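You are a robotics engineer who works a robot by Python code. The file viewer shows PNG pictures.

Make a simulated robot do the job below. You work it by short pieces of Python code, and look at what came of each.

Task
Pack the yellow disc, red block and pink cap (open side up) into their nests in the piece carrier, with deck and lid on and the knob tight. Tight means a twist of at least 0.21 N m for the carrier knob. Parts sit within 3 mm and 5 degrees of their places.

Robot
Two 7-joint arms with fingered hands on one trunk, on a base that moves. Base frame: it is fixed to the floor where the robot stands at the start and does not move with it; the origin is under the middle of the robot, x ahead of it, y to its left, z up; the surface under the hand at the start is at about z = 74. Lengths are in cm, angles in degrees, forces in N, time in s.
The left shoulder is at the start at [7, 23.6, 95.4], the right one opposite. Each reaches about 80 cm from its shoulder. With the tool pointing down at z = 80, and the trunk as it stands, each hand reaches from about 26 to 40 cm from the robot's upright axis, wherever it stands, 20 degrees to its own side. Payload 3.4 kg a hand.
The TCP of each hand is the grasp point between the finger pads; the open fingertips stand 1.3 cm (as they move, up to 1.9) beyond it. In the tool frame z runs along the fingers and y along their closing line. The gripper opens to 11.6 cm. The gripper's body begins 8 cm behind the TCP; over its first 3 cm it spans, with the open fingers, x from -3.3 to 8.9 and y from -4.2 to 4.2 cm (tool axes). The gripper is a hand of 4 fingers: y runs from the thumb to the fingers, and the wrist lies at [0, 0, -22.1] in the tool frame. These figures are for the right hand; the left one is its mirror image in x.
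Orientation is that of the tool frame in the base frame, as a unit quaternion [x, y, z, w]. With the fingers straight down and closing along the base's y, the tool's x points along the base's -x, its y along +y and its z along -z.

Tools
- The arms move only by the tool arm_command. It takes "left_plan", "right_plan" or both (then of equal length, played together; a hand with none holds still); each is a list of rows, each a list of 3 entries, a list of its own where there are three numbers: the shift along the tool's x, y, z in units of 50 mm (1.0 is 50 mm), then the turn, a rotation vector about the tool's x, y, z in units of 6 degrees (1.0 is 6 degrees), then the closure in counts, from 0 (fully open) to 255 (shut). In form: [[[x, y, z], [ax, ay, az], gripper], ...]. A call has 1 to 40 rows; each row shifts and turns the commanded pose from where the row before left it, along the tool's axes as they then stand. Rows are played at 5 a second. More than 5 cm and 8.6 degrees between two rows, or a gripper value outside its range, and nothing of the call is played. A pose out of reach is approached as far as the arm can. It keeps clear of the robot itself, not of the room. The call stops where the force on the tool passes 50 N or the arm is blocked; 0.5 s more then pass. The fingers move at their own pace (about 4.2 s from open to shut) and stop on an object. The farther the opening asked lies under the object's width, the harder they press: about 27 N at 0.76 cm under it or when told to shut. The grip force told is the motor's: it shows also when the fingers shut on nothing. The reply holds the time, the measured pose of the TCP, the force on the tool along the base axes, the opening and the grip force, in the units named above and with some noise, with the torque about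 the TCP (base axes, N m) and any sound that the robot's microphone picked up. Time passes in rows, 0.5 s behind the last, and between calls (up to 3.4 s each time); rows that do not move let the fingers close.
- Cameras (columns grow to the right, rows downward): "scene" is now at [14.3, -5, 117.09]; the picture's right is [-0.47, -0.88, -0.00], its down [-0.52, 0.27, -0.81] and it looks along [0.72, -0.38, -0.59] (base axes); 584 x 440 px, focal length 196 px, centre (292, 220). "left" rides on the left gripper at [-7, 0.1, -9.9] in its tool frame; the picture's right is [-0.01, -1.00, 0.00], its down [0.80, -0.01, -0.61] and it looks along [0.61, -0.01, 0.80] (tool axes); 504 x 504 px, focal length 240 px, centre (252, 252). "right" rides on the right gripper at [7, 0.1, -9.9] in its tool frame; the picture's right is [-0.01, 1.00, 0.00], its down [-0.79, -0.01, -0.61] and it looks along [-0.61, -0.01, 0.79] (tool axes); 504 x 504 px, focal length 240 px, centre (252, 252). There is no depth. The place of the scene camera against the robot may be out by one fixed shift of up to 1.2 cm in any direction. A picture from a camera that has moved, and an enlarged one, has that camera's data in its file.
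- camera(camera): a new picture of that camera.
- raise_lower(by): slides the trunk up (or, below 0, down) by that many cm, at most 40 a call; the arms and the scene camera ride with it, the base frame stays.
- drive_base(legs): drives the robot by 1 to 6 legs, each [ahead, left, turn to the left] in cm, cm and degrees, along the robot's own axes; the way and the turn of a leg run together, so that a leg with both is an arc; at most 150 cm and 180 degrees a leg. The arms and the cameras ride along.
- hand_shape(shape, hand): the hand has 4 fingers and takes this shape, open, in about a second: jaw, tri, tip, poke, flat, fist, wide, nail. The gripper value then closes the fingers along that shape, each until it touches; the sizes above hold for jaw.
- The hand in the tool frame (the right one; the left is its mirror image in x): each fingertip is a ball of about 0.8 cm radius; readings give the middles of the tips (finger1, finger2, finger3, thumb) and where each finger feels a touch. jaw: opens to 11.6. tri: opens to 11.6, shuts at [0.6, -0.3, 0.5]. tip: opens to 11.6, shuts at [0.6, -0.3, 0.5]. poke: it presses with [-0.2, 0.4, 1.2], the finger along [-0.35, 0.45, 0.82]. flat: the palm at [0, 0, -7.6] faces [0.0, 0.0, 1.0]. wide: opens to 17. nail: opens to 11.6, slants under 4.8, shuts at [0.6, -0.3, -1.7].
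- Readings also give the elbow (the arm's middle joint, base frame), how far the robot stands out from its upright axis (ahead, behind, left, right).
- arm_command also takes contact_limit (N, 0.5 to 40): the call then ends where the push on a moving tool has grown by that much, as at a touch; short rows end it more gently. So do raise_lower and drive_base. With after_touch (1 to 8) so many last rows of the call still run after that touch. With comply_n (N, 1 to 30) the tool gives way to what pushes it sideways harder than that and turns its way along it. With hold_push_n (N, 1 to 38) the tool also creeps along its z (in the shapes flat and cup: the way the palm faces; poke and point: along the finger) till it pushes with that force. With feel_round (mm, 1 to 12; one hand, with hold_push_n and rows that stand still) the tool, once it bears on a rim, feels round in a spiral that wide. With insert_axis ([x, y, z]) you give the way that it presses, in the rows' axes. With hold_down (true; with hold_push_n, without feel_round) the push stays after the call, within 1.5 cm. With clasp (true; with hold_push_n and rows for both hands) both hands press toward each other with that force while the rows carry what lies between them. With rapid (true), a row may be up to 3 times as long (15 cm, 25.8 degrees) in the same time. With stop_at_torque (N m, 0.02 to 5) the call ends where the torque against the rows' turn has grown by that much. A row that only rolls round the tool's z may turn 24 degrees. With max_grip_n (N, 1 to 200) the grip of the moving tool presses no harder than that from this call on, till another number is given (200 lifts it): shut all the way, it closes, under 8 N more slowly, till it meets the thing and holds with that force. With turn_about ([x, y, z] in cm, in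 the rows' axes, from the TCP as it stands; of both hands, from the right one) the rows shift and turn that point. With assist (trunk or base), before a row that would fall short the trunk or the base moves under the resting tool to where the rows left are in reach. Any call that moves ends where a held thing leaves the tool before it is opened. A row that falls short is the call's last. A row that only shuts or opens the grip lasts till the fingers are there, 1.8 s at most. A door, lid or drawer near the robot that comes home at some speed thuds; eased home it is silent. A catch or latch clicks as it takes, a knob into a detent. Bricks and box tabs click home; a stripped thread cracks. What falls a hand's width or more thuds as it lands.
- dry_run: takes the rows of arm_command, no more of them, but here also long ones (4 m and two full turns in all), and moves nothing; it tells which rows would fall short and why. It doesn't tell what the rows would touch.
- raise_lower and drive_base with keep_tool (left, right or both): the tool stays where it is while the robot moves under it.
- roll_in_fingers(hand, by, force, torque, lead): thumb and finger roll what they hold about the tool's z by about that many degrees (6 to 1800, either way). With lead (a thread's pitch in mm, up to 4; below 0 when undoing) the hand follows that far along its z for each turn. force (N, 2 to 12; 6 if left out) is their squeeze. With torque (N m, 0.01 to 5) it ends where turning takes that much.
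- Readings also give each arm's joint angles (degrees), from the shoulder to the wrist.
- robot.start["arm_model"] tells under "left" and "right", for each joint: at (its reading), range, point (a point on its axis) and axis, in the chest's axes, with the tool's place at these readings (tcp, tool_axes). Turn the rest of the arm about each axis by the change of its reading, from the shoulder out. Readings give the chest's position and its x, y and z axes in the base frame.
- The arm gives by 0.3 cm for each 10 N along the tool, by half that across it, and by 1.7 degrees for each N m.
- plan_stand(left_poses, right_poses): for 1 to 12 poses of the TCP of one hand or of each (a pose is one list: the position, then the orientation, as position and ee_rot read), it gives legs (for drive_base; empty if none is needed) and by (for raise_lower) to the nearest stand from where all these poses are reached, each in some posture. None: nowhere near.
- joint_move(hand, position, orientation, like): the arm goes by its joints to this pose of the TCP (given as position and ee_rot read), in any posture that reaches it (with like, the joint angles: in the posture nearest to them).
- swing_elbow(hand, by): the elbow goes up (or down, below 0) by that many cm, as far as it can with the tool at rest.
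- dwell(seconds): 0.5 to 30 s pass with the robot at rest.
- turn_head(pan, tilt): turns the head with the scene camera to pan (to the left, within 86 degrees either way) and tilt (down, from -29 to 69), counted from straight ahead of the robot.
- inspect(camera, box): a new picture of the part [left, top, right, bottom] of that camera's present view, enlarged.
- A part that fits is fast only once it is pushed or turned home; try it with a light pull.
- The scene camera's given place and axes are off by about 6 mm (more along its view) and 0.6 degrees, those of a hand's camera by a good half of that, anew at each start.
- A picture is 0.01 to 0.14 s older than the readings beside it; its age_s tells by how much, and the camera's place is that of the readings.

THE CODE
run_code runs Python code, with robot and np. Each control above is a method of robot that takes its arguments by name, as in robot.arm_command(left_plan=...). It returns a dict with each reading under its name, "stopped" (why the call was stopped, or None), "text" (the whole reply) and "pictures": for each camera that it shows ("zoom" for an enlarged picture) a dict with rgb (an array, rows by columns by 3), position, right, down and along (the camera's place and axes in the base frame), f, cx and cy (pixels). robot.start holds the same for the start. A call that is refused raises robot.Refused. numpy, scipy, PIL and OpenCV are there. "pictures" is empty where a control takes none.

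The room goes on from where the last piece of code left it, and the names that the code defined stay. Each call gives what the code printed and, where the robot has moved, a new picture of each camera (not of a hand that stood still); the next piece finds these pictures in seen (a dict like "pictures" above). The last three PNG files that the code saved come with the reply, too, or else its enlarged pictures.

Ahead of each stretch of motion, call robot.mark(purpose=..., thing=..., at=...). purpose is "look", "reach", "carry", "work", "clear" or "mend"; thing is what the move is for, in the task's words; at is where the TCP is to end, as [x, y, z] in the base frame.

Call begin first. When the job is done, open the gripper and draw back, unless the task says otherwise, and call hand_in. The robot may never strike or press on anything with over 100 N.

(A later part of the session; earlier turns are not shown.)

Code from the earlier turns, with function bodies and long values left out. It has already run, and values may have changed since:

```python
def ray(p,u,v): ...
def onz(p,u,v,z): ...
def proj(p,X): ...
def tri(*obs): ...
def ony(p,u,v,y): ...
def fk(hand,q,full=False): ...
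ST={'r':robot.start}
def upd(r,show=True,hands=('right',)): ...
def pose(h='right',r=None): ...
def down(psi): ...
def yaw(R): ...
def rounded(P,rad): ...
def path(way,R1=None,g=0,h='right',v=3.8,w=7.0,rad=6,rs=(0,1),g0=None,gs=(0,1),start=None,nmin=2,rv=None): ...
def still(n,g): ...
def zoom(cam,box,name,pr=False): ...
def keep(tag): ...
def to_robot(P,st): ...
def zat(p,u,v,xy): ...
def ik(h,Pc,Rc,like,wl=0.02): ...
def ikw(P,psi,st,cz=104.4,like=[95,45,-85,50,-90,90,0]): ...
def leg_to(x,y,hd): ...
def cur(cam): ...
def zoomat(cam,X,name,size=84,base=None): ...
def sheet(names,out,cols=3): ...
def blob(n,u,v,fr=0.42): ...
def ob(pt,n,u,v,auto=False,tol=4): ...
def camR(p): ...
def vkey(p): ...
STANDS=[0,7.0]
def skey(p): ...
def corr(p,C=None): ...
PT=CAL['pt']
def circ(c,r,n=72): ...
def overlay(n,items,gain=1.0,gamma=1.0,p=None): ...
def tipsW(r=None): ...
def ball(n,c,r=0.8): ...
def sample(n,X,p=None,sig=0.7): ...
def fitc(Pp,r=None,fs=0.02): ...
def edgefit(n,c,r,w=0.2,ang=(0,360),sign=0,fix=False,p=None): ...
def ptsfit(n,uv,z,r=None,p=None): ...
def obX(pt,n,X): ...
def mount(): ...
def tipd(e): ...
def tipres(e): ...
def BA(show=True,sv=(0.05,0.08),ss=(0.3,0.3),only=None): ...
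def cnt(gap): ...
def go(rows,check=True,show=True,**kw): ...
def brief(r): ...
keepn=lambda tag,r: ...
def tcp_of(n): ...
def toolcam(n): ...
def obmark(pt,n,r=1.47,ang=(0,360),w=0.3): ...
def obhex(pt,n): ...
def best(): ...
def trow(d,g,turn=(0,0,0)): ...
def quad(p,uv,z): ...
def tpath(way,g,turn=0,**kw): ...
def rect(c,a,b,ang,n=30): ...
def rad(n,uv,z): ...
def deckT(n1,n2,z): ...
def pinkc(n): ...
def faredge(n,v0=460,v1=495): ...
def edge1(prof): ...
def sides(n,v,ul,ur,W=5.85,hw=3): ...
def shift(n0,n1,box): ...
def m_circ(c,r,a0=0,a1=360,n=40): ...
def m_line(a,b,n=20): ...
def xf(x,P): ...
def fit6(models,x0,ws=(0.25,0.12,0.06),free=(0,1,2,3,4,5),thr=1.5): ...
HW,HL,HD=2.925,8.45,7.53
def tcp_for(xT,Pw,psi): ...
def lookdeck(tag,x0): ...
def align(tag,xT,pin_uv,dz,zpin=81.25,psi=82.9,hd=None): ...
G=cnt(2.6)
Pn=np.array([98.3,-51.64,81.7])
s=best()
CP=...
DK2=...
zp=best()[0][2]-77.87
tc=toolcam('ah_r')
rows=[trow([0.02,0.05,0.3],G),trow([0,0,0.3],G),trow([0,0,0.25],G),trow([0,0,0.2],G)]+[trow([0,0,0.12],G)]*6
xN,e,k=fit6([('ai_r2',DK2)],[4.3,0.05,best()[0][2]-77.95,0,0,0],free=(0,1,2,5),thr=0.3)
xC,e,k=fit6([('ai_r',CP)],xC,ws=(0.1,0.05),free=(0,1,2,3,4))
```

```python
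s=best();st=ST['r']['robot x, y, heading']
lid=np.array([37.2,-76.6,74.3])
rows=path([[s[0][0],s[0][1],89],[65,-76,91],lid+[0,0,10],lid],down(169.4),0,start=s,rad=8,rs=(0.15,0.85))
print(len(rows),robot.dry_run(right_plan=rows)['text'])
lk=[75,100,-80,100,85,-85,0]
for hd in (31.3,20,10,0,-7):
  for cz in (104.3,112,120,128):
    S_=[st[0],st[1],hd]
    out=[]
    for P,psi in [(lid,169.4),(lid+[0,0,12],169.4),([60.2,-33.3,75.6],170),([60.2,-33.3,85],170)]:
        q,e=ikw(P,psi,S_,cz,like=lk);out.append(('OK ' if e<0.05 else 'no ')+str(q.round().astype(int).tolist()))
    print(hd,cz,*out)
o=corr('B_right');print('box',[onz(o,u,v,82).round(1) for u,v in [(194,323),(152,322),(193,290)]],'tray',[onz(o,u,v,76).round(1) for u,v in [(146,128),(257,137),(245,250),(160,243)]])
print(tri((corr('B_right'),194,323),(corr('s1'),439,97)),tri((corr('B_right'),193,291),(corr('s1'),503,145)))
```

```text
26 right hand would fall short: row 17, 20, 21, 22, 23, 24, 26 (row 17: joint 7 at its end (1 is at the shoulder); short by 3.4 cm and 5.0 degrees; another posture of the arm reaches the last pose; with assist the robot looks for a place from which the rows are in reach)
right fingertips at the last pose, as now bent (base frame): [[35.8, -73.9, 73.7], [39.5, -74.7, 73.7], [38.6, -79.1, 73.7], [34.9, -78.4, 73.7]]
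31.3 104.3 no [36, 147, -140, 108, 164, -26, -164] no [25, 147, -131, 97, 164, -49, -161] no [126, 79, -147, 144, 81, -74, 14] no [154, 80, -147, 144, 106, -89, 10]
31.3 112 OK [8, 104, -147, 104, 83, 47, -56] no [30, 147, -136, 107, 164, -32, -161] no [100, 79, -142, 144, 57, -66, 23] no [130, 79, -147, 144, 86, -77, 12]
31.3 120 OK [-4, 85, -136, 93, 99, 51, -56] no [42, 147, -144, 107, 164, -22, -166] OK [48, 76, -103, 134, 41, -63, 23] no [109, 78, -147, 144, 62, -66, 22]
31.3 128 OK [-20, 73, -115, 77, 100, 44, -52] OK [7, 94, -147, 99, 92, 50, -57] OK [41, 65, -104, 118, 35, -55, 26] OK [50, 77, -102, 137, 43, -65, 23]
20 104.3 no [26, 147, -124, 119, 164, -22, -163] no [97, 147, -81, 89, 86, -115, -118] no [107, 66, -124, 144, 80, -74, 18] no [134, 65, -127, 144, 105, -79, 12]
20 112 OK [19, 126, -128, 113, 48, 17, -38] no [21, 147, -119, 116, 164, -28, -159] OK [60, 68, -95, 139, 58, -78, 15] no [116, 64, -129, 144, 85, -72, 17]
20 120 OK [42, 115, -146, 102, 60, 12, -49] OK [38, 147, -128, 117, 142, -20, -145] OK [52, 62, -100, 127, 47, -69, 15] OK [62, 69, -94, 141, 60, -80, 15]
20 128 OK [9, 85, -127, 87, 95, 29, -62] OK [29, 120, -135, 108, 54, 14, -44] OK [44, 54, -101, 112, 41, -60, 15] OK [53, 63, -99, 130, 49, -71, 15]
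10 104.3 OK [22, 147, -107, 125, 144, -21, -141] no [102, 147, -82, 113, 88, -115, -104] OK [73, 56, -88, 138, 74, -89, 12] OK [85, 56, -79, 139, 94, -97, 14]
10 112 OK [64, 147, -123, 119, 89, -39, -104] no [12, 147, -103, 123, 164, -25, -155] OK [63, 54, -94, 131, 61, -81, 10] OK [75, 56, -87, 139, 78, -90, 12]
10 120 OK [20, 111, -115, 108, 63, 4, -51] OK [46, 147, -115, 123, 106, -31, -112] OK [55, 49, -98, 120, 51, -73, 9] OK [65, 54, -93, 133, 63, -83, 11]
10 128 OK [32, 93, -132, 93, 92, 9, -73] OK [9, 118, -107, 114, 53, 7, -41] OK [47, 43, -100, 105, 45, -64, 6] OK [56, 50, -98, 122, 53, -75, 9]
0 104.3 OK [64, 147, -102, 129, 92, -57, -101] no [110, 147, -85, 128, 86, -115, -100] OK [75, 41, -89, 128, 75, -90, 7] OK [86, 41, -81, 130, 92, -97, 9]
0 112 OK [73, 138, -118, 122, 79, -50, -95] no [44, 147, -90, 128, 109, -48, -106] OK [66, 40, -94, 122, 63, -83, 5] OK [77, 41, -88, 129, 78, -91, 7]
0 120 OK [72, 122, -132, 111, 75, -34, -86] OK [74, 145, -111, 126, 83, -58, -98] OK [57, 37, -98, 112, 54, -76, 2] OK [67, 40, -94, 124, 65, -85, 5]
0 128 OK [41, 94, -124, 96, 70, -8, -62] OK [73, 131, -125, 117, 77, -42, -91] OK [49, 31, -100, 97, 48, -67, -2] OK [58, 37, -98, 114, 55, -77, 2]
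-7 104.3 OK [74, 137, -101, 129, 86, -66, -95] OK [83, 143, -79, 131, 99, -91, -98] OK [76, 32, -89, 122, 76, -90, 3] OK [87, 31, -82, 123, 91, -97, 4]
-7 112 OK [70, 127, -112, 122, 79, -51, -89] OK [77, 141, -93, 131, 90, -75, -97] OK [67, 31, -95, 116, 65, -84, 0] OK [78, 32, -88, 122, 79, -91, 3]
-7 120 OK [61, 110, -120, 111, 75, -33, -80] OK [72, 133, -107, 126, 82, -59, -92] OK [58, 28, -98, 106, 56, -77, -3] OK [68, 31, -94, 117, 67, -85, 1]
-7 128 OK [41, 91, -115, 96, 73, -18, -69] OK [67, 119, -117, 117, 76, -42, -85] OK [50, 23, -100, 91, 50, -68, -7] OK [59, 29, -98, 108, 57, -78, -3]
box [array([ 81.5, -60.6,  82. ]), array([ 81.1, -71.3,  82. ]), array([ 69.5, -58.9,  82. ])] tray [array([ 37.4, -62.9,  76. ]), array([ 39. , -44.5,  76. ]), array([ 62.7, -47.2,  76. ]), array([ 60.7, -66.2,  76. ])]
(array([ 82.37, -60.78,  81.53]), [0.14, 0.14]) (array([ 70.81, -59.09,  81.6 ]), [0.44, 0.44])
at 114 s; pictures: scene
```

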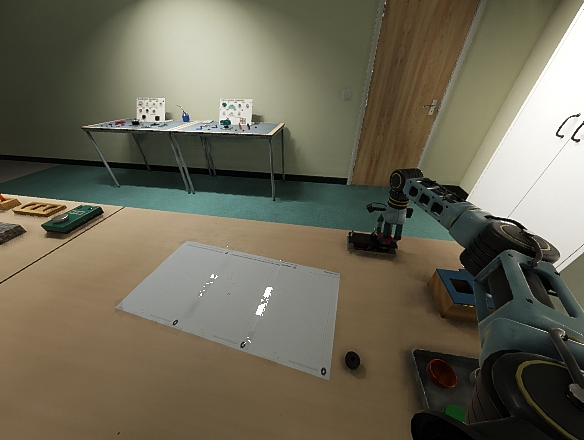

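```python
robot.mark(purpose='clear',thing='pink cap',at=[98.2,-51.6,88])
r=upd(robot.hand_shape(shape='nail',hand='right'),False);brief(r)
zoom('right',[180,140,330,290],'aj_r');zoom('scene',[335,195,432,268],'aj_s')
def to_world(Pr,st):
    c,s_=np.cos(np.radians(st[2])),np.sin(np.radians(st[2]));return np.array([st[0]+c*Pr[0]-s_*Pr[1],st[1]+s_*Pr[0]+c*Pr[1],Pr[2]])
st=np.array(ST['r']['robot x, y, heading']);WORK=st.copy();st2=np.array([st[0],st[1],-15])
Pm=to_world(to_robot([37.2,-76.6,87.5],st2),st);print(Pm)
robot.mark(purpose='reach',thing='lid',at=[37.2,-76.6,74.1])
s=best()
r=go(path([[s[0][0],s[0][1],88.5],Pm],down(169.4+46.3),cnt(8),g0=0,gs=(0.2,0.8),start=s,rad=3,rs=(0.22,1)))
zoom('scene',[335,215,408,270],'ak_s');zoomat('right',[98.3,-51,78],'ak_r',84)
if r['stopped'] is None:
    r=upd(robot.drive_base(legs=[[0,0,-46.3]]),False);brief(r);print(r['robot x, y, heading'])
sheet([overlay('aj_r',[],gamma=0.5),overlay('aj_s',[],gamma=0.6),overlay('ak_s',[circ([98.24,-51.87,80.05],2.41)],gamma=0.6),overlay('ak_r',[],gamma=0.6)],'o1',2)
```

```text
t 115.2 stop None p [ 98.12 -51.63  80.15] yaw 83.0 lean [-0.4   0.11] F [0.4, 0.5, 0.2] T [-0.01, 0.01, -0.01] gap 11.47 grip 0.1
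   tips [[1.96, 6.3, 0.59], [-1.89, 6.06, 0.56], [-1.96, -6.28, 0.64], [1.69, -6.55, 0.51]] q [73.8, 70.2, -68.7, 54.0, 82.2, -91.8, 20.7] chest [27.16, -24.08, 104.17]
[ 72.05 -53.17  87.5 ]
t 120.7 stop None p [ 71.96 -53.01  87.36] yaw -144.5 lean [ 0.51 -0.08] F [0.0, 0.1, 1.1] T [0.01, 0.01, 0.0] gap 8.06 grip 0.0
   tips [[1.9, 4.81, 0.47], [-1.94, 4.78, 0.54], [-1.88, -4.83, 0.54], [1.8, -4.81, 0.43]] q [81.8, 126.7, -73.9, 129.7, 99.6, -93.8, -90.6] chest [27.06, -24.14, 104.12]
    right joints allow a turn about the tool's z of [270.0, -80.0]
t 123.1 stop None p [ 37.15 -76.81  87.53] yaw 169.2 lean [ 0.32 -0.26] F [-0.5, 1.0, -0.5] T [-0.01, -0.01, -0.02] gap 8.06 grip 0.0
   tips [[1.9, 4.81, 0.47], [-1.94, 4.78, 0.54], [-1.88, -4.83, 0.54], [1.8, -4.81, 0.43]] q [81.9, 126.8, -73.9, 129.8, 99.6, -93.7, -90.5] chest [27.11, -24.28, 104.21]
[26.84, -24.28, -15.1]
at 123 s; pictures: scene, right, left, ak_s.png, ak_r.png, o1.png
```

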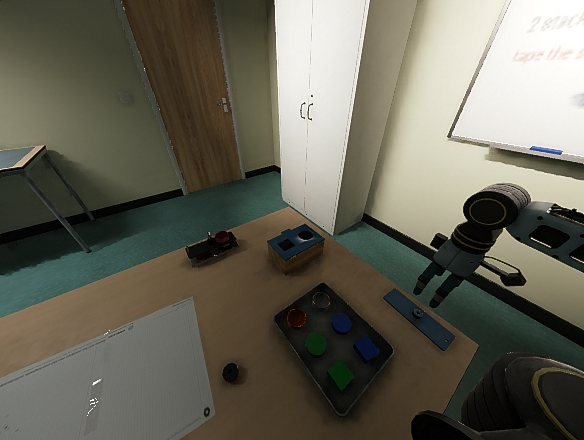

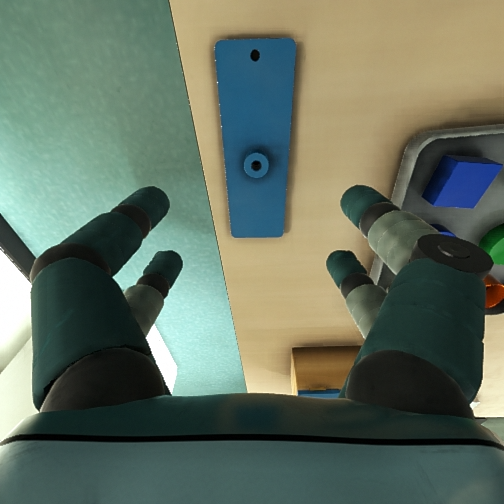

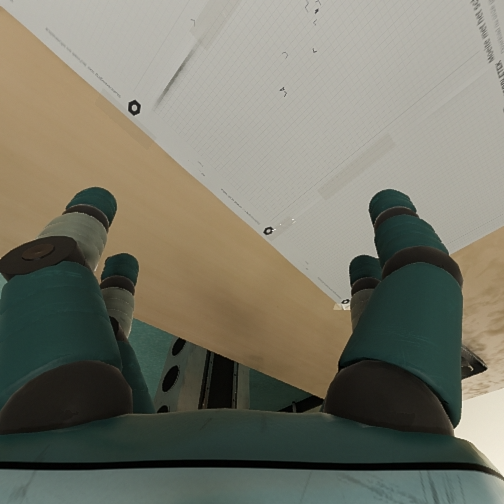

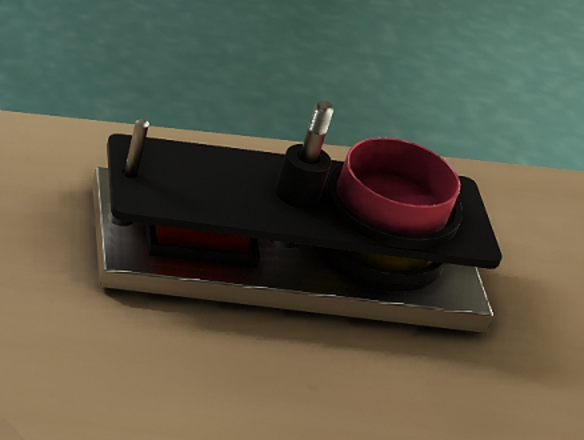

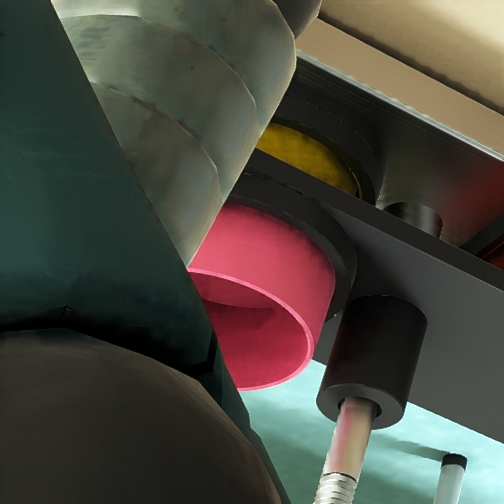

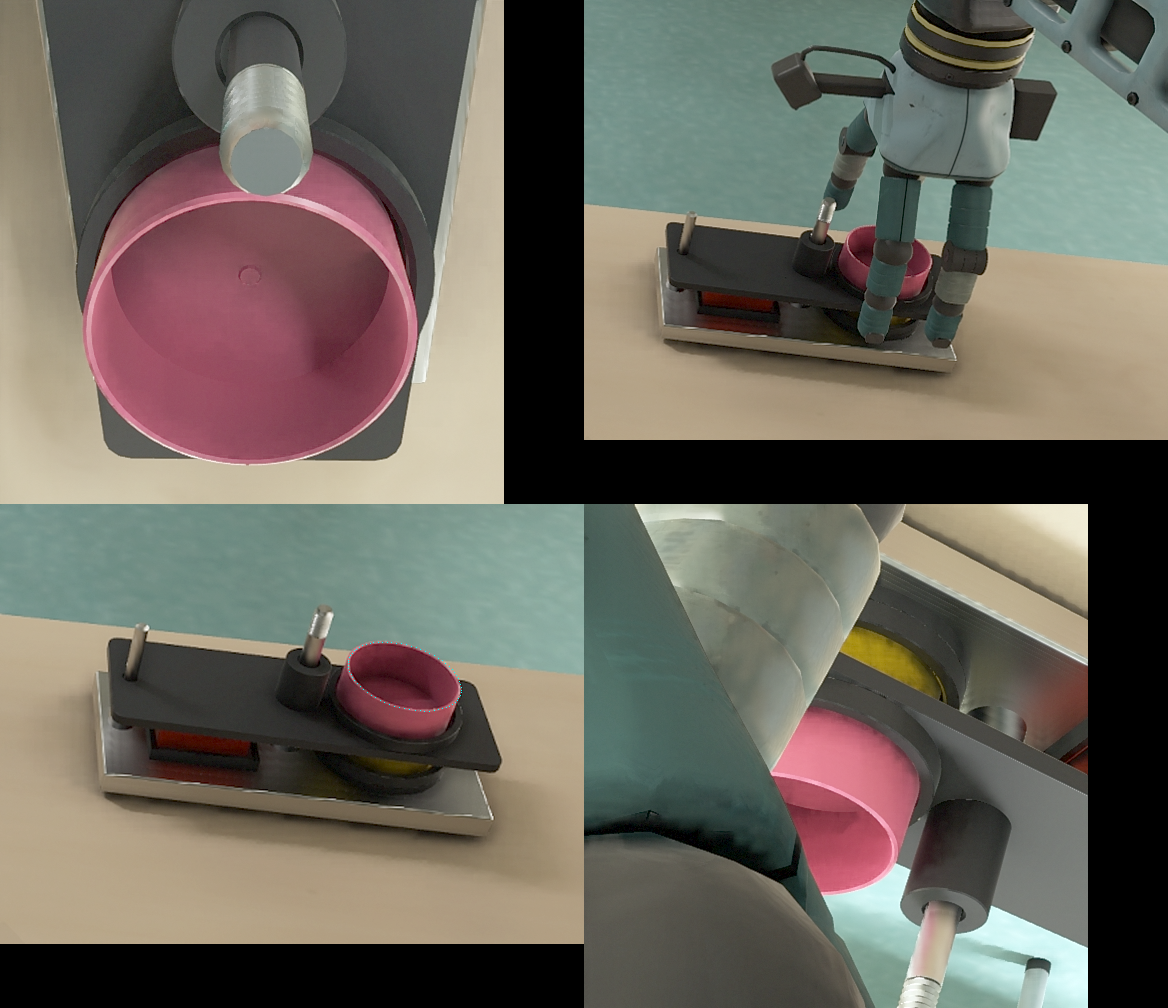

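```python
STANDS.append(122.0);keep('AL')
zoom('right',[150,28,365,243],'al_r');zoom('right',[214,125,298,209],'al_r2');zoom('right',[210,25,300,115],'al_r3');zoom('scene',[177,222,250,277],'al_s');zoom('scene',[195,345,268,400],'al_s2')
p,R=best();zp=p[2]-74.38;print(p,zp)
tc=toolcam('al_r');k_=215/504
f2z=lambda u,v:((u-150)/k_,(v-28)/k_)
print(np.array([onz(tc,*f2z(u,v),zp) for u,v in [(215,48),(296.5,48),(231,232),(284.5,232),(256,38.5),(258,237.5),(255,55.5)]]))
sheet([overlay(n,[],gamma=0.7) for n in('al_r','al_r2','al_r3')],'o1');sheet([overlay(n,[],gamma=0.5) for n in('al_s','al_s2')],'o2')
```

```text
[ 37.1  -76.75  87.45] 13.07253511796361
[[ 8.15 -2.82 13.07]
 [ 8.09  3.08 13.07]
 [-7.58 -2.65 13.07]
 [-7.61  3.34 13.07]
 [ 8.64  0.15 13.07]
 [-8.33  0.38 13.07]
 [ 7.7   0.08 13.07]]
at 123 s; pictures: al_s2.png, o1.png, o2.png
```

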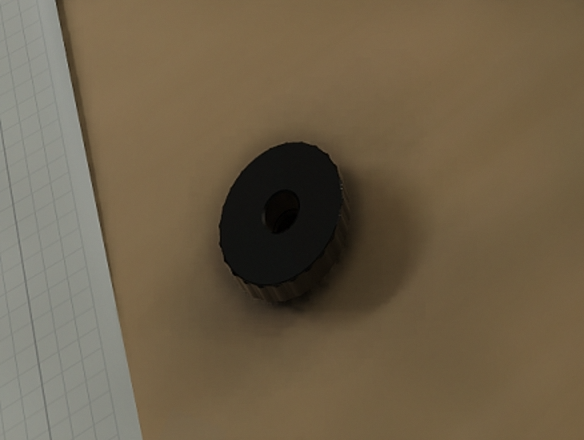

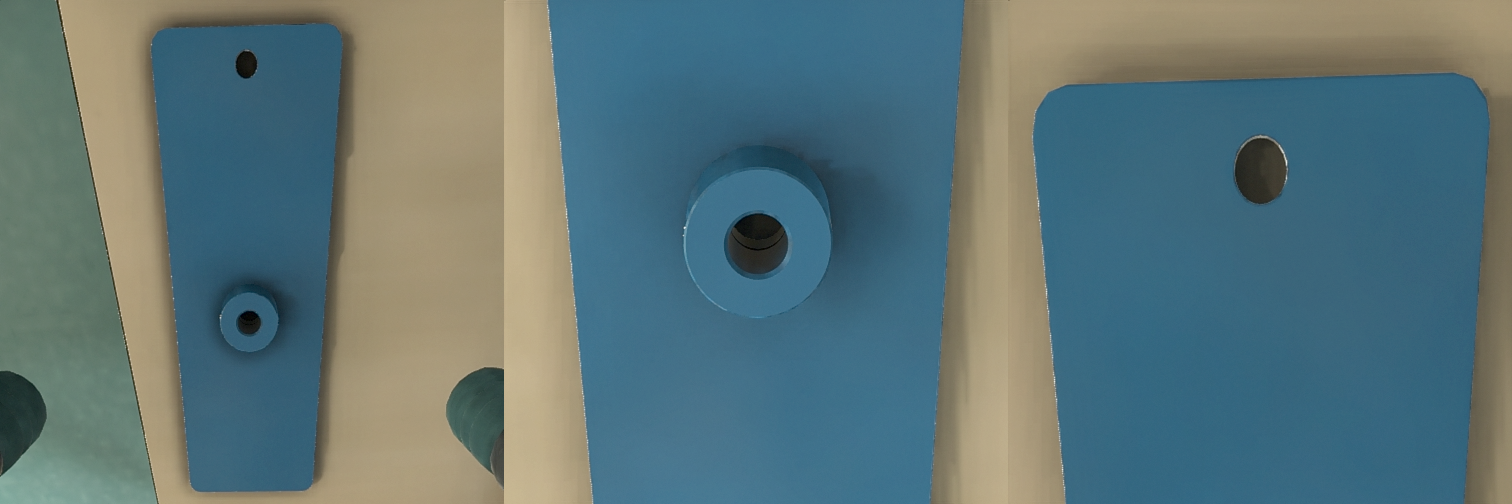

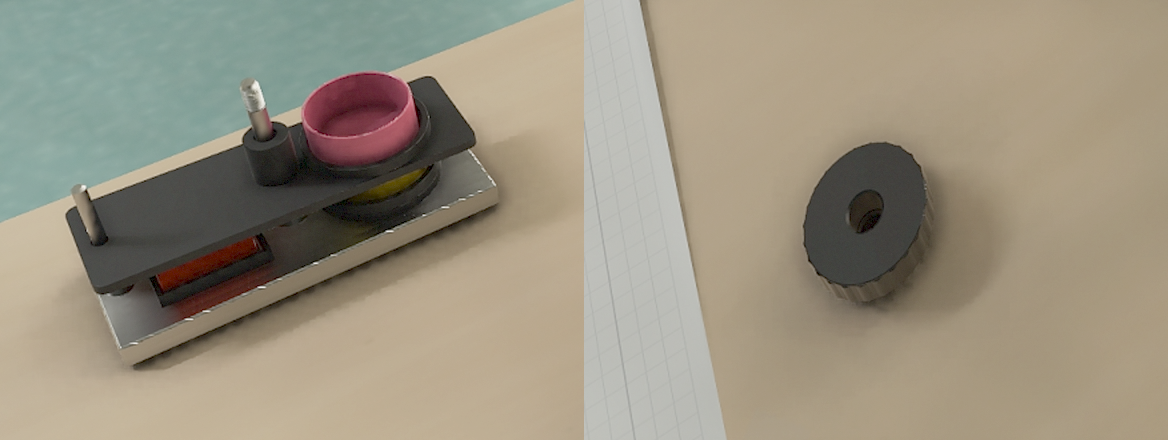

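```python
tc=toolcam('al_r2')
LD0=np.vstack([m_line([3,HW,0],[7.7,HW,0]),m_line([3,-HW,0],[7.7,-HW,0]),m_line([-.8,HW,0],[0,HW,0],5),m_line([-.8,-HW,0],[0,-HW,0],5),m_line([-7.8,HW,0],[-5.5,HW,0],15),m_line([-7.8,-HW,0],[-5.5,-HW,0],15),
  m_line([8.31,-2.3,0],[8.31,2.3,0]),m_line([-HL,-2.3,0],[-HL,2.3,0])])
xL,e,k=fit6([(n,LD0) for n in('al_r','al_r3')],[0.2,0.26,12.85,0,0,-0.8],ws=(0.35,0.15,0.08),free=(0,1,2,5));print(xL,e,k)
for hh in (0.8,1.0,1.2): print(hh,ptsfit('al_r2',[(180,243),(328,243),(254,166),(254,318)],xL[2]-hh,None,tc),onz(tc,253,145,xL[2]))
o=corr('r2');a=onz(o,224,473,74.4);print('thick',74.4-zat(o,230,466,a)[2])
lean=R.inv().apply([0,0,-1.0]);tn=np.degrees([-lean[1],lean[0],0]);tn[2]=xL[5];print(tn)
d=xL[:3]+[0.08,0,0]-lean*0.75
r=go(tpath([d-lean*5,d],cnt(5.6),turn=tn,g0=cnt(8),gs=(0,0.25),rs=(0,0.7),v=2.0))
zoom('right',[160,165,350,355],'am_r');zoom('right',[140,0,365,225],'am_r2')
xL,e,k=fit6([(n,LD0) for n in('am_r','am_r2')],[-0.08,0,0.8,0,0,0],ws=(0.35,0.15,0.08));print(xL,e,k)
sheet([overlay(n,[xf(xL,LD0[:,:3])],gamma=0.7,p=toolcam(n)) for n in('am_r','am_r2')],'o1')
```

```text
[ 0.28  0.18 12.84  0.    0.   -0.74] 0.31 174
0.8 (array([ 0.04,  0.17, 12.04]), 1.1073289694086503, 0.006442795151217484) [ 1.25  0.16 12.84]
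1.0 (array([ 0.11,  0.17, 11.84]), 1.0971244241355427, 0.0063834401790625606) [ 1.25  0.16 12.84]
1.2 (array([ 0.17,  0.17, 11.64]), 1.086919878499405, 0.006324084503725902) [ 1.25  0.16 12.84]
thick 0.6436909056674267
[-0.32  0.44 -0.74]
t 125.6 stop None p [ 36.96 -76.47  75.38] yaw 169.8 lean [-0.01 -0.11] F [0.2, 0.1, -0.3] T [0.03, -0.03, 0.01] gap 5.62 grip 0.1
   tips [[1.94, 3.47, -0.8], [-1.87, 3.51, -0.76], [-1.87, -3.48, -0.77], [1.8, -3.45, -0.93]] q [76.1, 124.0, -95.3, 129.4, 85.2, -72.0, -89.2] chest [27.1, -24.28, 104.22]
    right joints allow a turn about the tool's z of [260.0, -80.0]
[-0.27 -0.06  0.92  0.01  0.21 -0.15] 0.33 124
at 126 s; pictures: scene, right, am_r.png, am_r2.png, o1.png
```

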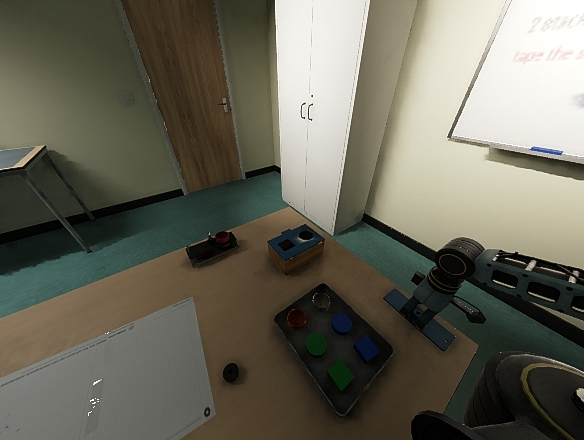

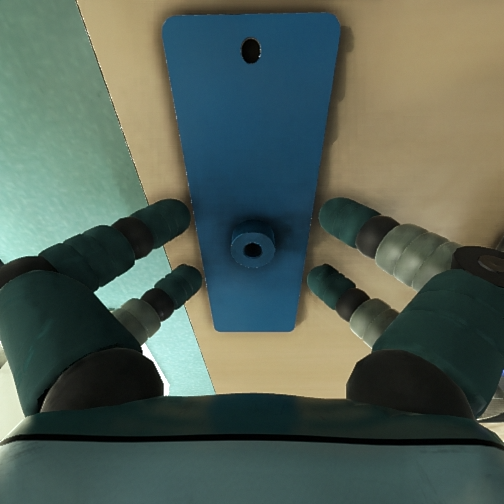

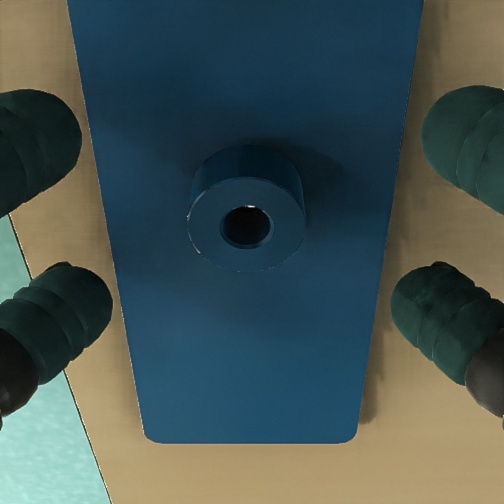

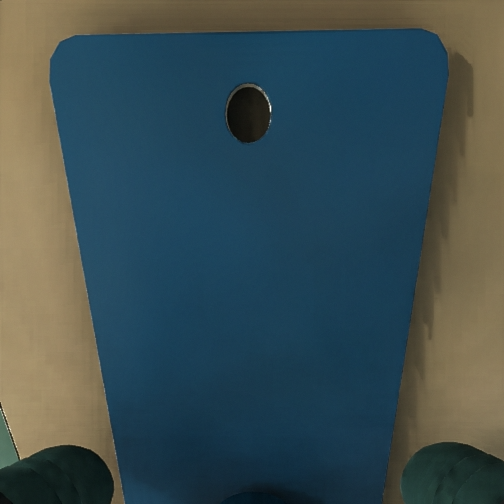

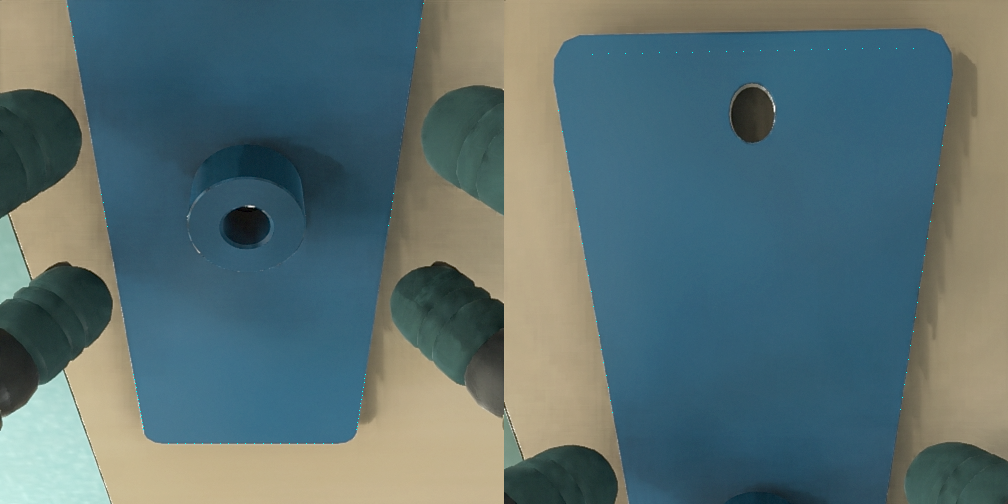

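```python
print(sides('am_r',8,68,423),sides('am_r',235,108,388),sides('am_r',420,141,360),sides('am_r2',110,54,446),sides('am_r2',400,106,399))
zz=0.93
t1,t2=toolcam('am_r'),toolcam('am_r2')
hole=ptsfit('am_r2',[(226,114),(272,114),(249,84),(249,144)],zz,None,t2);hb=ptsfit('am_r',[(187,224),(305,224),(246,177),(246,271)],zz-1.0,None,t1)
print('hole',hole,'hub',hb,'hub foot',onz(t1,246,145,zz),'ends',onz(t2,250,32,zz),onz(t1,250,443.5,zz))
hx=hb[0][0]
rows=[trow([(hx+0.08)/2,-0.03,0.35],cnt(5.6),[0,0,-0.1]),trow([(hx+0.08)/2,-0.03,0.35],cnt(5.6))]+still(6,cnt(5.6))
r=go(rows,hold_push_n=3)
if r['right_wrist_force'][2]<1.8: r=go(still(3,cnt(5.6)),hold_push_n=3)
if r['right_wrist_force'][2]>1.2:
    G=cnt(3.6)
    r=go(still(5,G),hold_push_n=3,max_grip_n=6)
zoom('right',[160,165,350,355],'an_r');zoom('right',[140,0,365,225],'an_r2');T=tipsW();zoomat('right',T[2],'an_r3',70);zoomat('scene',T[1],'an_s',40)
sheet([overlay(n,[],gamma=0.55) for n in('an_r','an_r2','an_r3','an_s')],'o1',2)
```

```text
[3.412, -0.07, 0.912] [-1.334, -0.065, 0.938] [-7.613, -0.036, 0.914] [7.391, -0.081, 0.914] [2.942, -0.07, 0.905]
hole (array([ 7.34, -0.08,  0.93]), 0.34840529557010586, 6.364870942934808e-05) hub (array([-0.35, -0.08, -0.07]), 1.1061410297485876, 0.004019151952817102) hub foot [ 0.84 -0.07  0.93] ends [ 8.24 -0.05  0.93] [-8.68 -0.04  0.93]
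t 127.5 stop None p [ 37.17 -76.59  74.11] yaw 170.4 lean [-0.12 -0.1 ] F [0.2, -0.5, 1.9] T [-0.03, -0.02, 0.0] gap 5.62 grip 0.1
   tips [[1.94, 3.47, -0.8], [-1.87, 3.51, -0.76], [-1.84, -3.53, -0.91], [1.8, -3.45, -0.93]] q [75.3, 122.3, -97.0, 128.1, 83.9, -69.8, -89.1] chest [27.09, -24.25, 104.22]
    right_mean force [-0.08, 0.0, 0.5]
    right_touch [[1.86, 2.98, -0.37], [-1.89, 2.86, -0.45], [-1.85, -3.02, -0.39], [1.77, -2.94, -0.41]]
    right joints allow a turn about the tool's z of [260.0, -80.0]
t 128.7 stop None p [ 37.25 -76.57  74.11] yaw 170.4 lean [-0.11  0.01] F [-0.3, 0.6, 3.7] T [0.02, 0.04, 0.01] gap 5.16 grip 6.4
   tips [[1.89, 2.87, -1.13], [-1.85, 2.85, -1.09], [-1.94, -2.96, -1.07], [1.74, -3.05, -1.12]] q [75.3, 122.4, -96.9, 128.2, 84.1, -70.0, -89.1] chest [27.1, -24.24, 104.21]
    right_mean force [-0.04, -0.46, 4.99]
    right_touch [[2.03, 2.88, -0.2], [-1.79, 2.94, -0.17], [-1.97, -3.04, -0.16], [1.47, -3.0, -0.18]]
    right joints allow a turn about the tool's z of [260.0, -80.0]
at 129 s; pictures: scene, right, an_r3.png, an_s.png, o1.png
```

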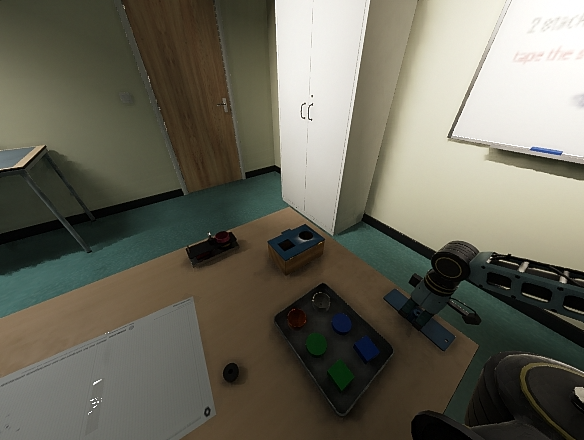

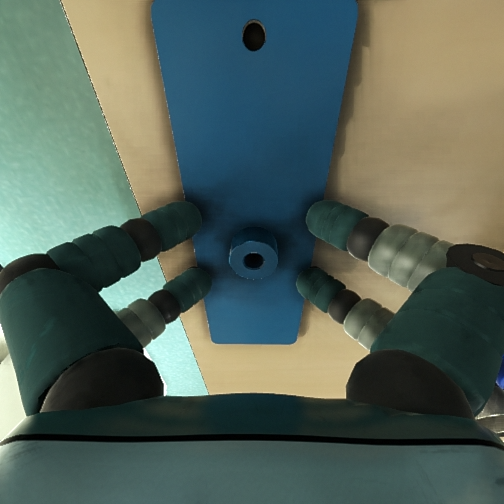

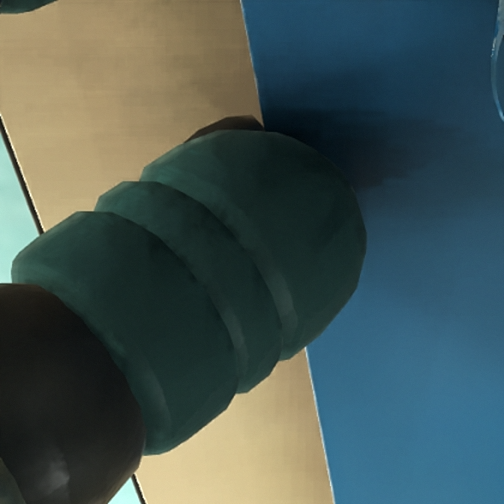

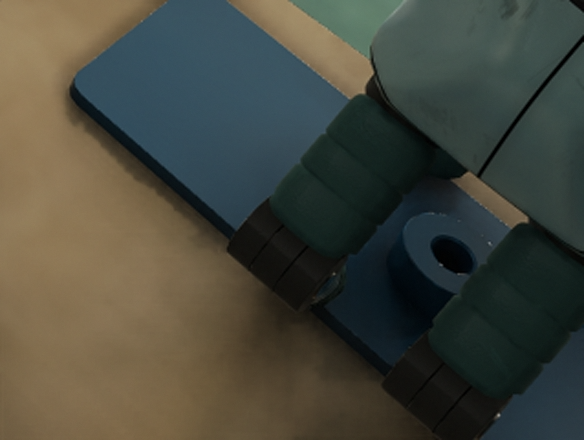

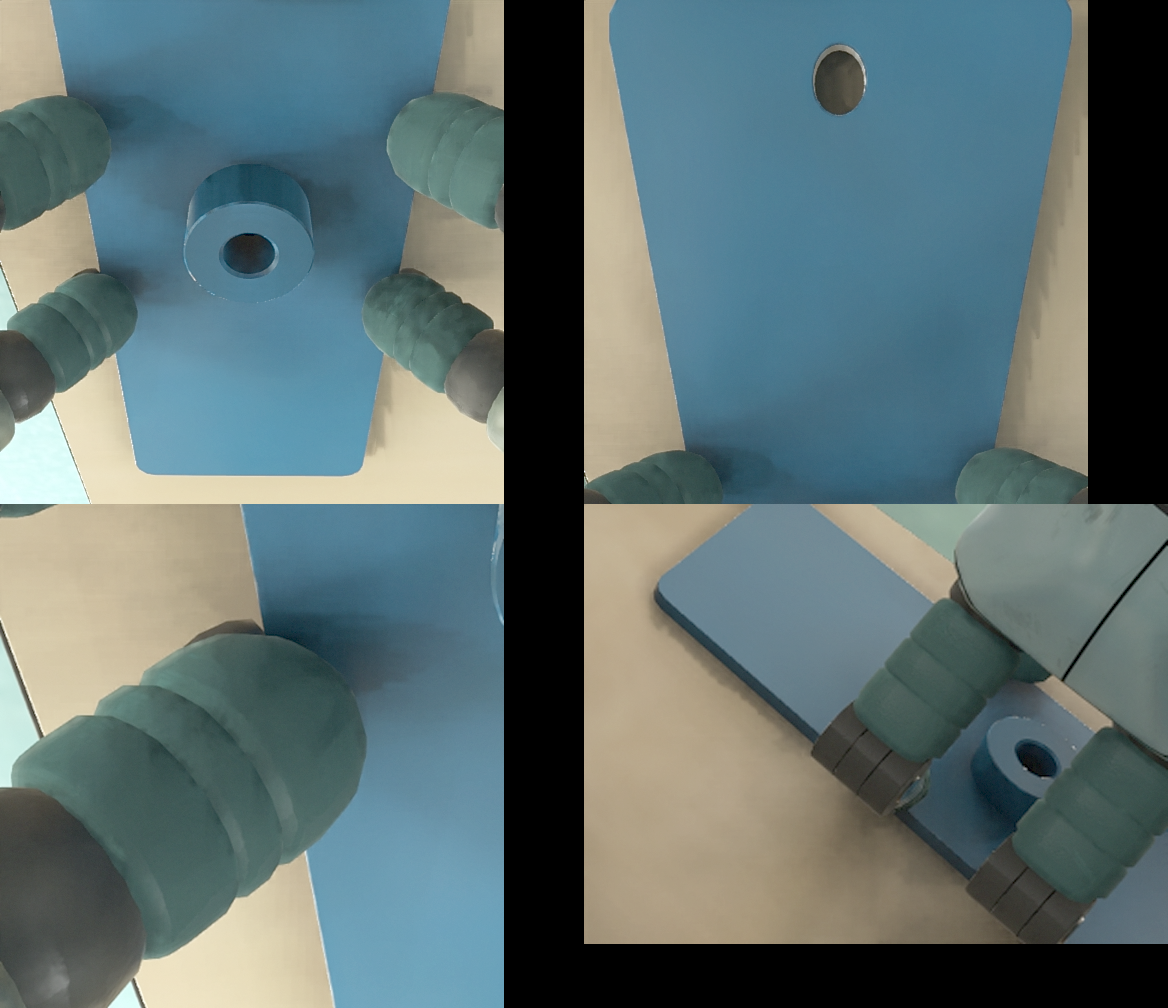

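```python
LD=np.vstack([m_line([3,HW,0],[7.7,HW,0]),m_line([3,-HW,0],[7.7,-HW,0]),m_line([-.8,HW,0],[0,HW,0],5),m_line([-.8,-HW,0],[0,-HW,0],5),m_line([-7.8,HW,0],[-4.5,HW,0],15),m_line([-7.8,-HW,0],[-4.5,-HW,0],15),
  m_line([-8.42,-2.3,0],[-8.42,2.3,0]),m_circ([7.6,0,0.03],0.35,100,260,20),m_circ([0,0,-0.9],1.08,-70,70,20),m_circ([0,0,0],1.1,-50,50,15)])
for ns,x0 in [(('al_r2','al_r3','al_r'),[0.1,0.18,12.84,0,0,-0.7]),(('am_r','am_r2'),[-0.27,-0.07,0.92,0,0,-0.1]),(('an_r','an_r2'),[0.02,0,-0.2,0,0,0.2])]:
    xL,e,k=fit6([(n,LD) for n in ns],x0,ws=(0.15,0.08,0.05));print(xL,e,k)
robot.mark(purpose='carry',thing='lid',at=[98.8,-47.4,80.4])
r=go([trow([0,0,-0.3],G),trow([0,0,-0.5],G),trow([0,0,-0.7],G)])
zoom('right',[160,165,350,355],'ao_r');zoom('right',[140,0,365,225],'ao_r2')
x1,e,k=fit6([(n,LD) for n in('ao_r','ao_r2')],xL,ws=(0.15,0.08,0.05));print(x1,e,k)
if r['stopped'] is None and all(t is not None for t in r.get('right_touch',[None])) and abs(x1[2]-xL[2])<0.05 and k>100 and e<0.8:
    r=go(tpath([[0,0,-11]],G,v=2.0))
    if r['stopped'] is None:
        r=upd(robot.drive_base(legs=[[0,0,46.3]]),False);brief(r);print(r['robot x, y, heading']);STANDS.append(r['time']-0.1)
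        zoom('right',[160,165,350,355],'ap_r');zoom('right',[140,0,365,225],'ap_r2');zoom('scene',[335,215,408,270],'ap_s');zoom('left',[210,335,294,419],'ap_l')
        xL,e,k=fit6([(n,LD) for n in('ap_r','ap_r2')],x1,ws=(0.15,0.08,0.05));print(xL,e,k)
        sheet([overlay('ap_s',[circ([98.24,-51.87,80.05],2.41),PT['stud'],PT['pin']],gamma=0.6),'ap_l'],'o1')
```

```text
[ 0.11  0.18 12.92 -1.05  0.84 -0.75] 0.41 252
[-0.24 -0.06  0.91 -0.02  0.03 -0.16] 0.23 159
[ 0.03 -0.01 -0.23 -0.08  0.01  0.27] 0.33 147
t 129.8 stop None p [ 37.01 -76.66  75.67] yaw 170.4 lean [-0.12 -0.1 ] F [0.6, 0.5, -1.4] T [0.02, -0.01, 0.0] gap 5.16 grip 6.1
   tips [[1.89, 2.87, -1.13], [-1.85, 2.85, -1.09], [-1.94, -2.96, -1.07], [1.74, -3.05, -1.12]] q [75.5, 123.8, -94.2, 129.1, 85.9, -72.3, -89.9] chest [27.1, -24.28, 104.21]
    right_touch [[1.98, 2.9, -0.21], [-1.85, 2.89, -0.17], [-2.0, -2.95, -0.19], [1.28, -3.07, -0.15]]
    right joints allow a turn about the tool's z of [260.0, -80.0]
[ 0.03 -0.   -0.25 -0.19 -0.08  0.25] 0.35 149
t 132.1 stop None p [ 37.26 -76.64  86.61] yaw 170.4 lean [-0.12 -0.1 ] F [-0.2, 1.1, 0.3] T [0.02, 0.03, 0.0] gap 5.16 grip 6.3
   tips [[1.89, 2.87, -1.13], [-1.85, 2.85, -1.09], [-1.94, -2.96, -1.07], [1.74, -3.05, -1.12]] q [79.8, 127.0, -74.5, 129.9, 99.3, -91.6, -91.7] chest [27.09, -24.14, 104.14]
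    right_touch [[1.89, 2.95, -0.22], [-1.81, 2.94, -0.24], [-1.83, -2.91, -0.23], [1.24, -3.04, -0.2]]
    right joints allow a turn about the tool's z of [280.0, -80.0]
t 134.5 stop None p [ 72.16 -52.49  86.73] yaw -142.8 lean [ 0.04 -0.11] F [-1.5, 0.2, -0.9] T [0.01, 0.01, -0.02] gap 5.16 grip 6.1
   tips [[1.89, 2.87, -1.13], [-1.85, 2.85, -1.09], [-1.94, -2.96, -1.07], [1.74, -3.05, -1.12]] q [79.8, 126.9, -74.4, 129.9, 99.3, -91.7, -91.6] chest [27.04, -24.11, 104.1]
    right_touch [[1.86, 2.89, -0.28], [-1.74, 2.9, -0.24], [-1.9, -3.03, -0.22], [1.36, -2.99, -0.23]]
[26.74, -24.58, 31.8]
[ 0.03 -0.02 -0.23  0.16  0.02  0.11] 0.33 149
at 134 s; pictures: scene, right, left, ap_s.png, ap_l.png, o1.png
```

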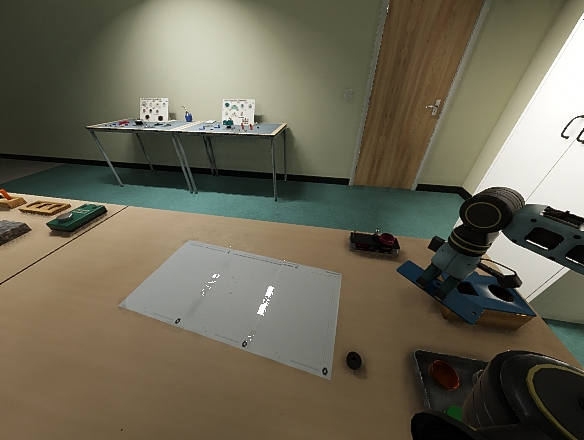

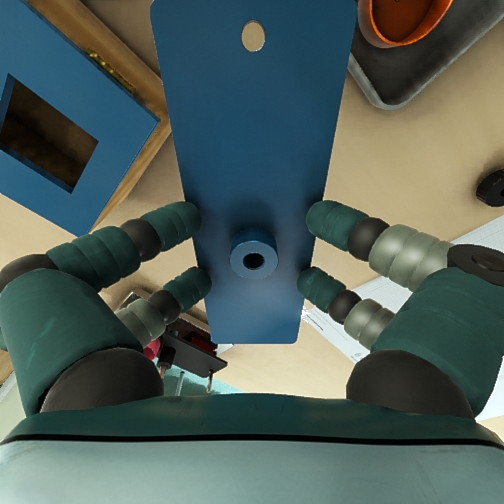

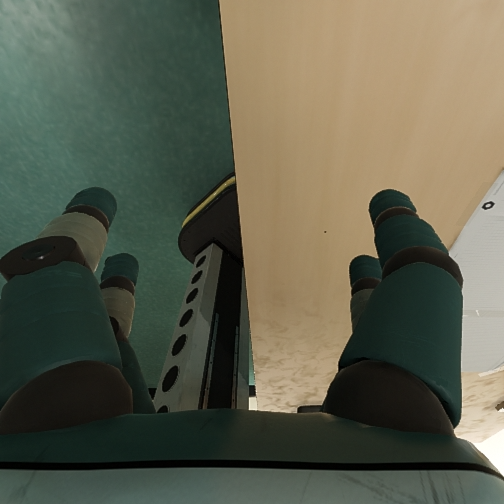

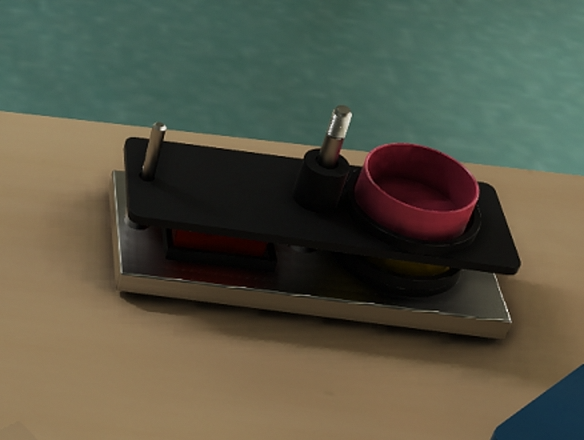

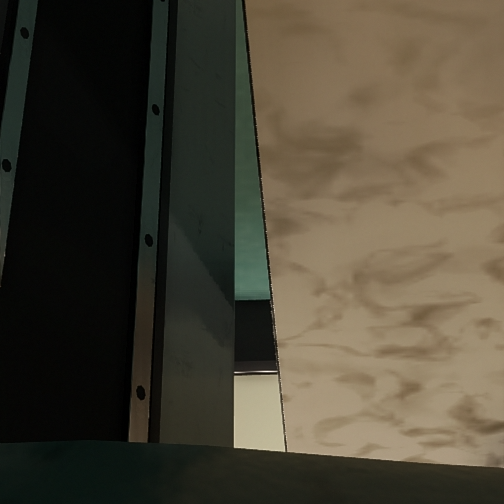

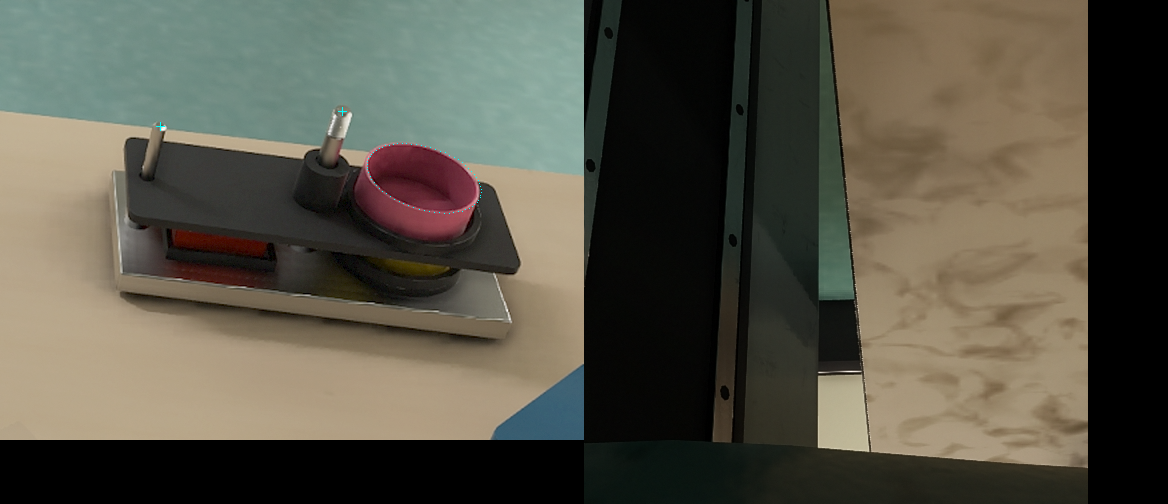

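```python
Pt,Rt=tcp_for(xL,[98.85,-47.35,84.2],82.9);print(Pt)
s=best()
rows=path([Pt+[-0.8,-0.1,2.0],Pt],Rt,G,start=s,rad=3,rs=(0.0,0.88),v=2.4,w=7.5);print(len(rows),np.degrees((s[1].inv()*Rt).as_rotvec()))
r=go(rows)
def looklid(tag,x0):
    zoom('right',[160,165,350,355],tag+'_r');zoom('right',[140,0,365,225],tag+'_r2');zoom('right',[210,0,294,84],tag+'_r3');zoom('right',[200,215,310,325],tag+'_r4');zoom('scene',[325,195,422,268],tag+'_s')
    x,e,k=fit6([(tag+n,LD) for n in('_r','_r2','_r4')],x0,ws=(0.15,0.08,0.05));print('lid in hand',x,e,k)
    sheet([overlay(tag+'_r3',[],gamma=0.8),overlay(tag+'_r4',[],gamma=0.7),overlay(tag+'_s',[],gamma=0.7)],'o1');return x
xL=looklid('aq',xL);s=best();print(s[0],yaw(s[1]))
```

```text
[ 98.86 -47.38  83.97]
23 [ -0.13  -0.12 134.17]
t 139.6 stop None p [ 98.65 -47.39  83.86] yaw 83.2 lean [0.25 0.07] F [0.2, -0.2, -0.1] T [0.04, 0.04, -0.02] gap 5.16 grip 6.2
   tips [[1.89, 2.87, -1.13], [-1.85, 2.85, -1.09], [-1.94, -2.96, -1.07], [1.74, -3.05, -1.12]] q [76.9, 67.3, -64.9, 56.2, 78.5, -97.5, 25.4] chest [27.27, -24.0, 104.29]
    right_touch [[1.97, 2.94, -0.2], [-1.83, 2.93, -0.24], [-1.75, -2.99, -0.25], [1.29, -2.95, -0.18]]
    right joints allow a turn about the tool's z of [140.0, -190.0]
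lid in hand [ 0.03 -0.01 -0.23  0.13  0.14  0.06] 0.29 188
[ 98.73 -47.49  83.85] 83.1245561035263
at 140 s; pictures: scene, right, aq_r4.png, aq_s.png, o1.png
```

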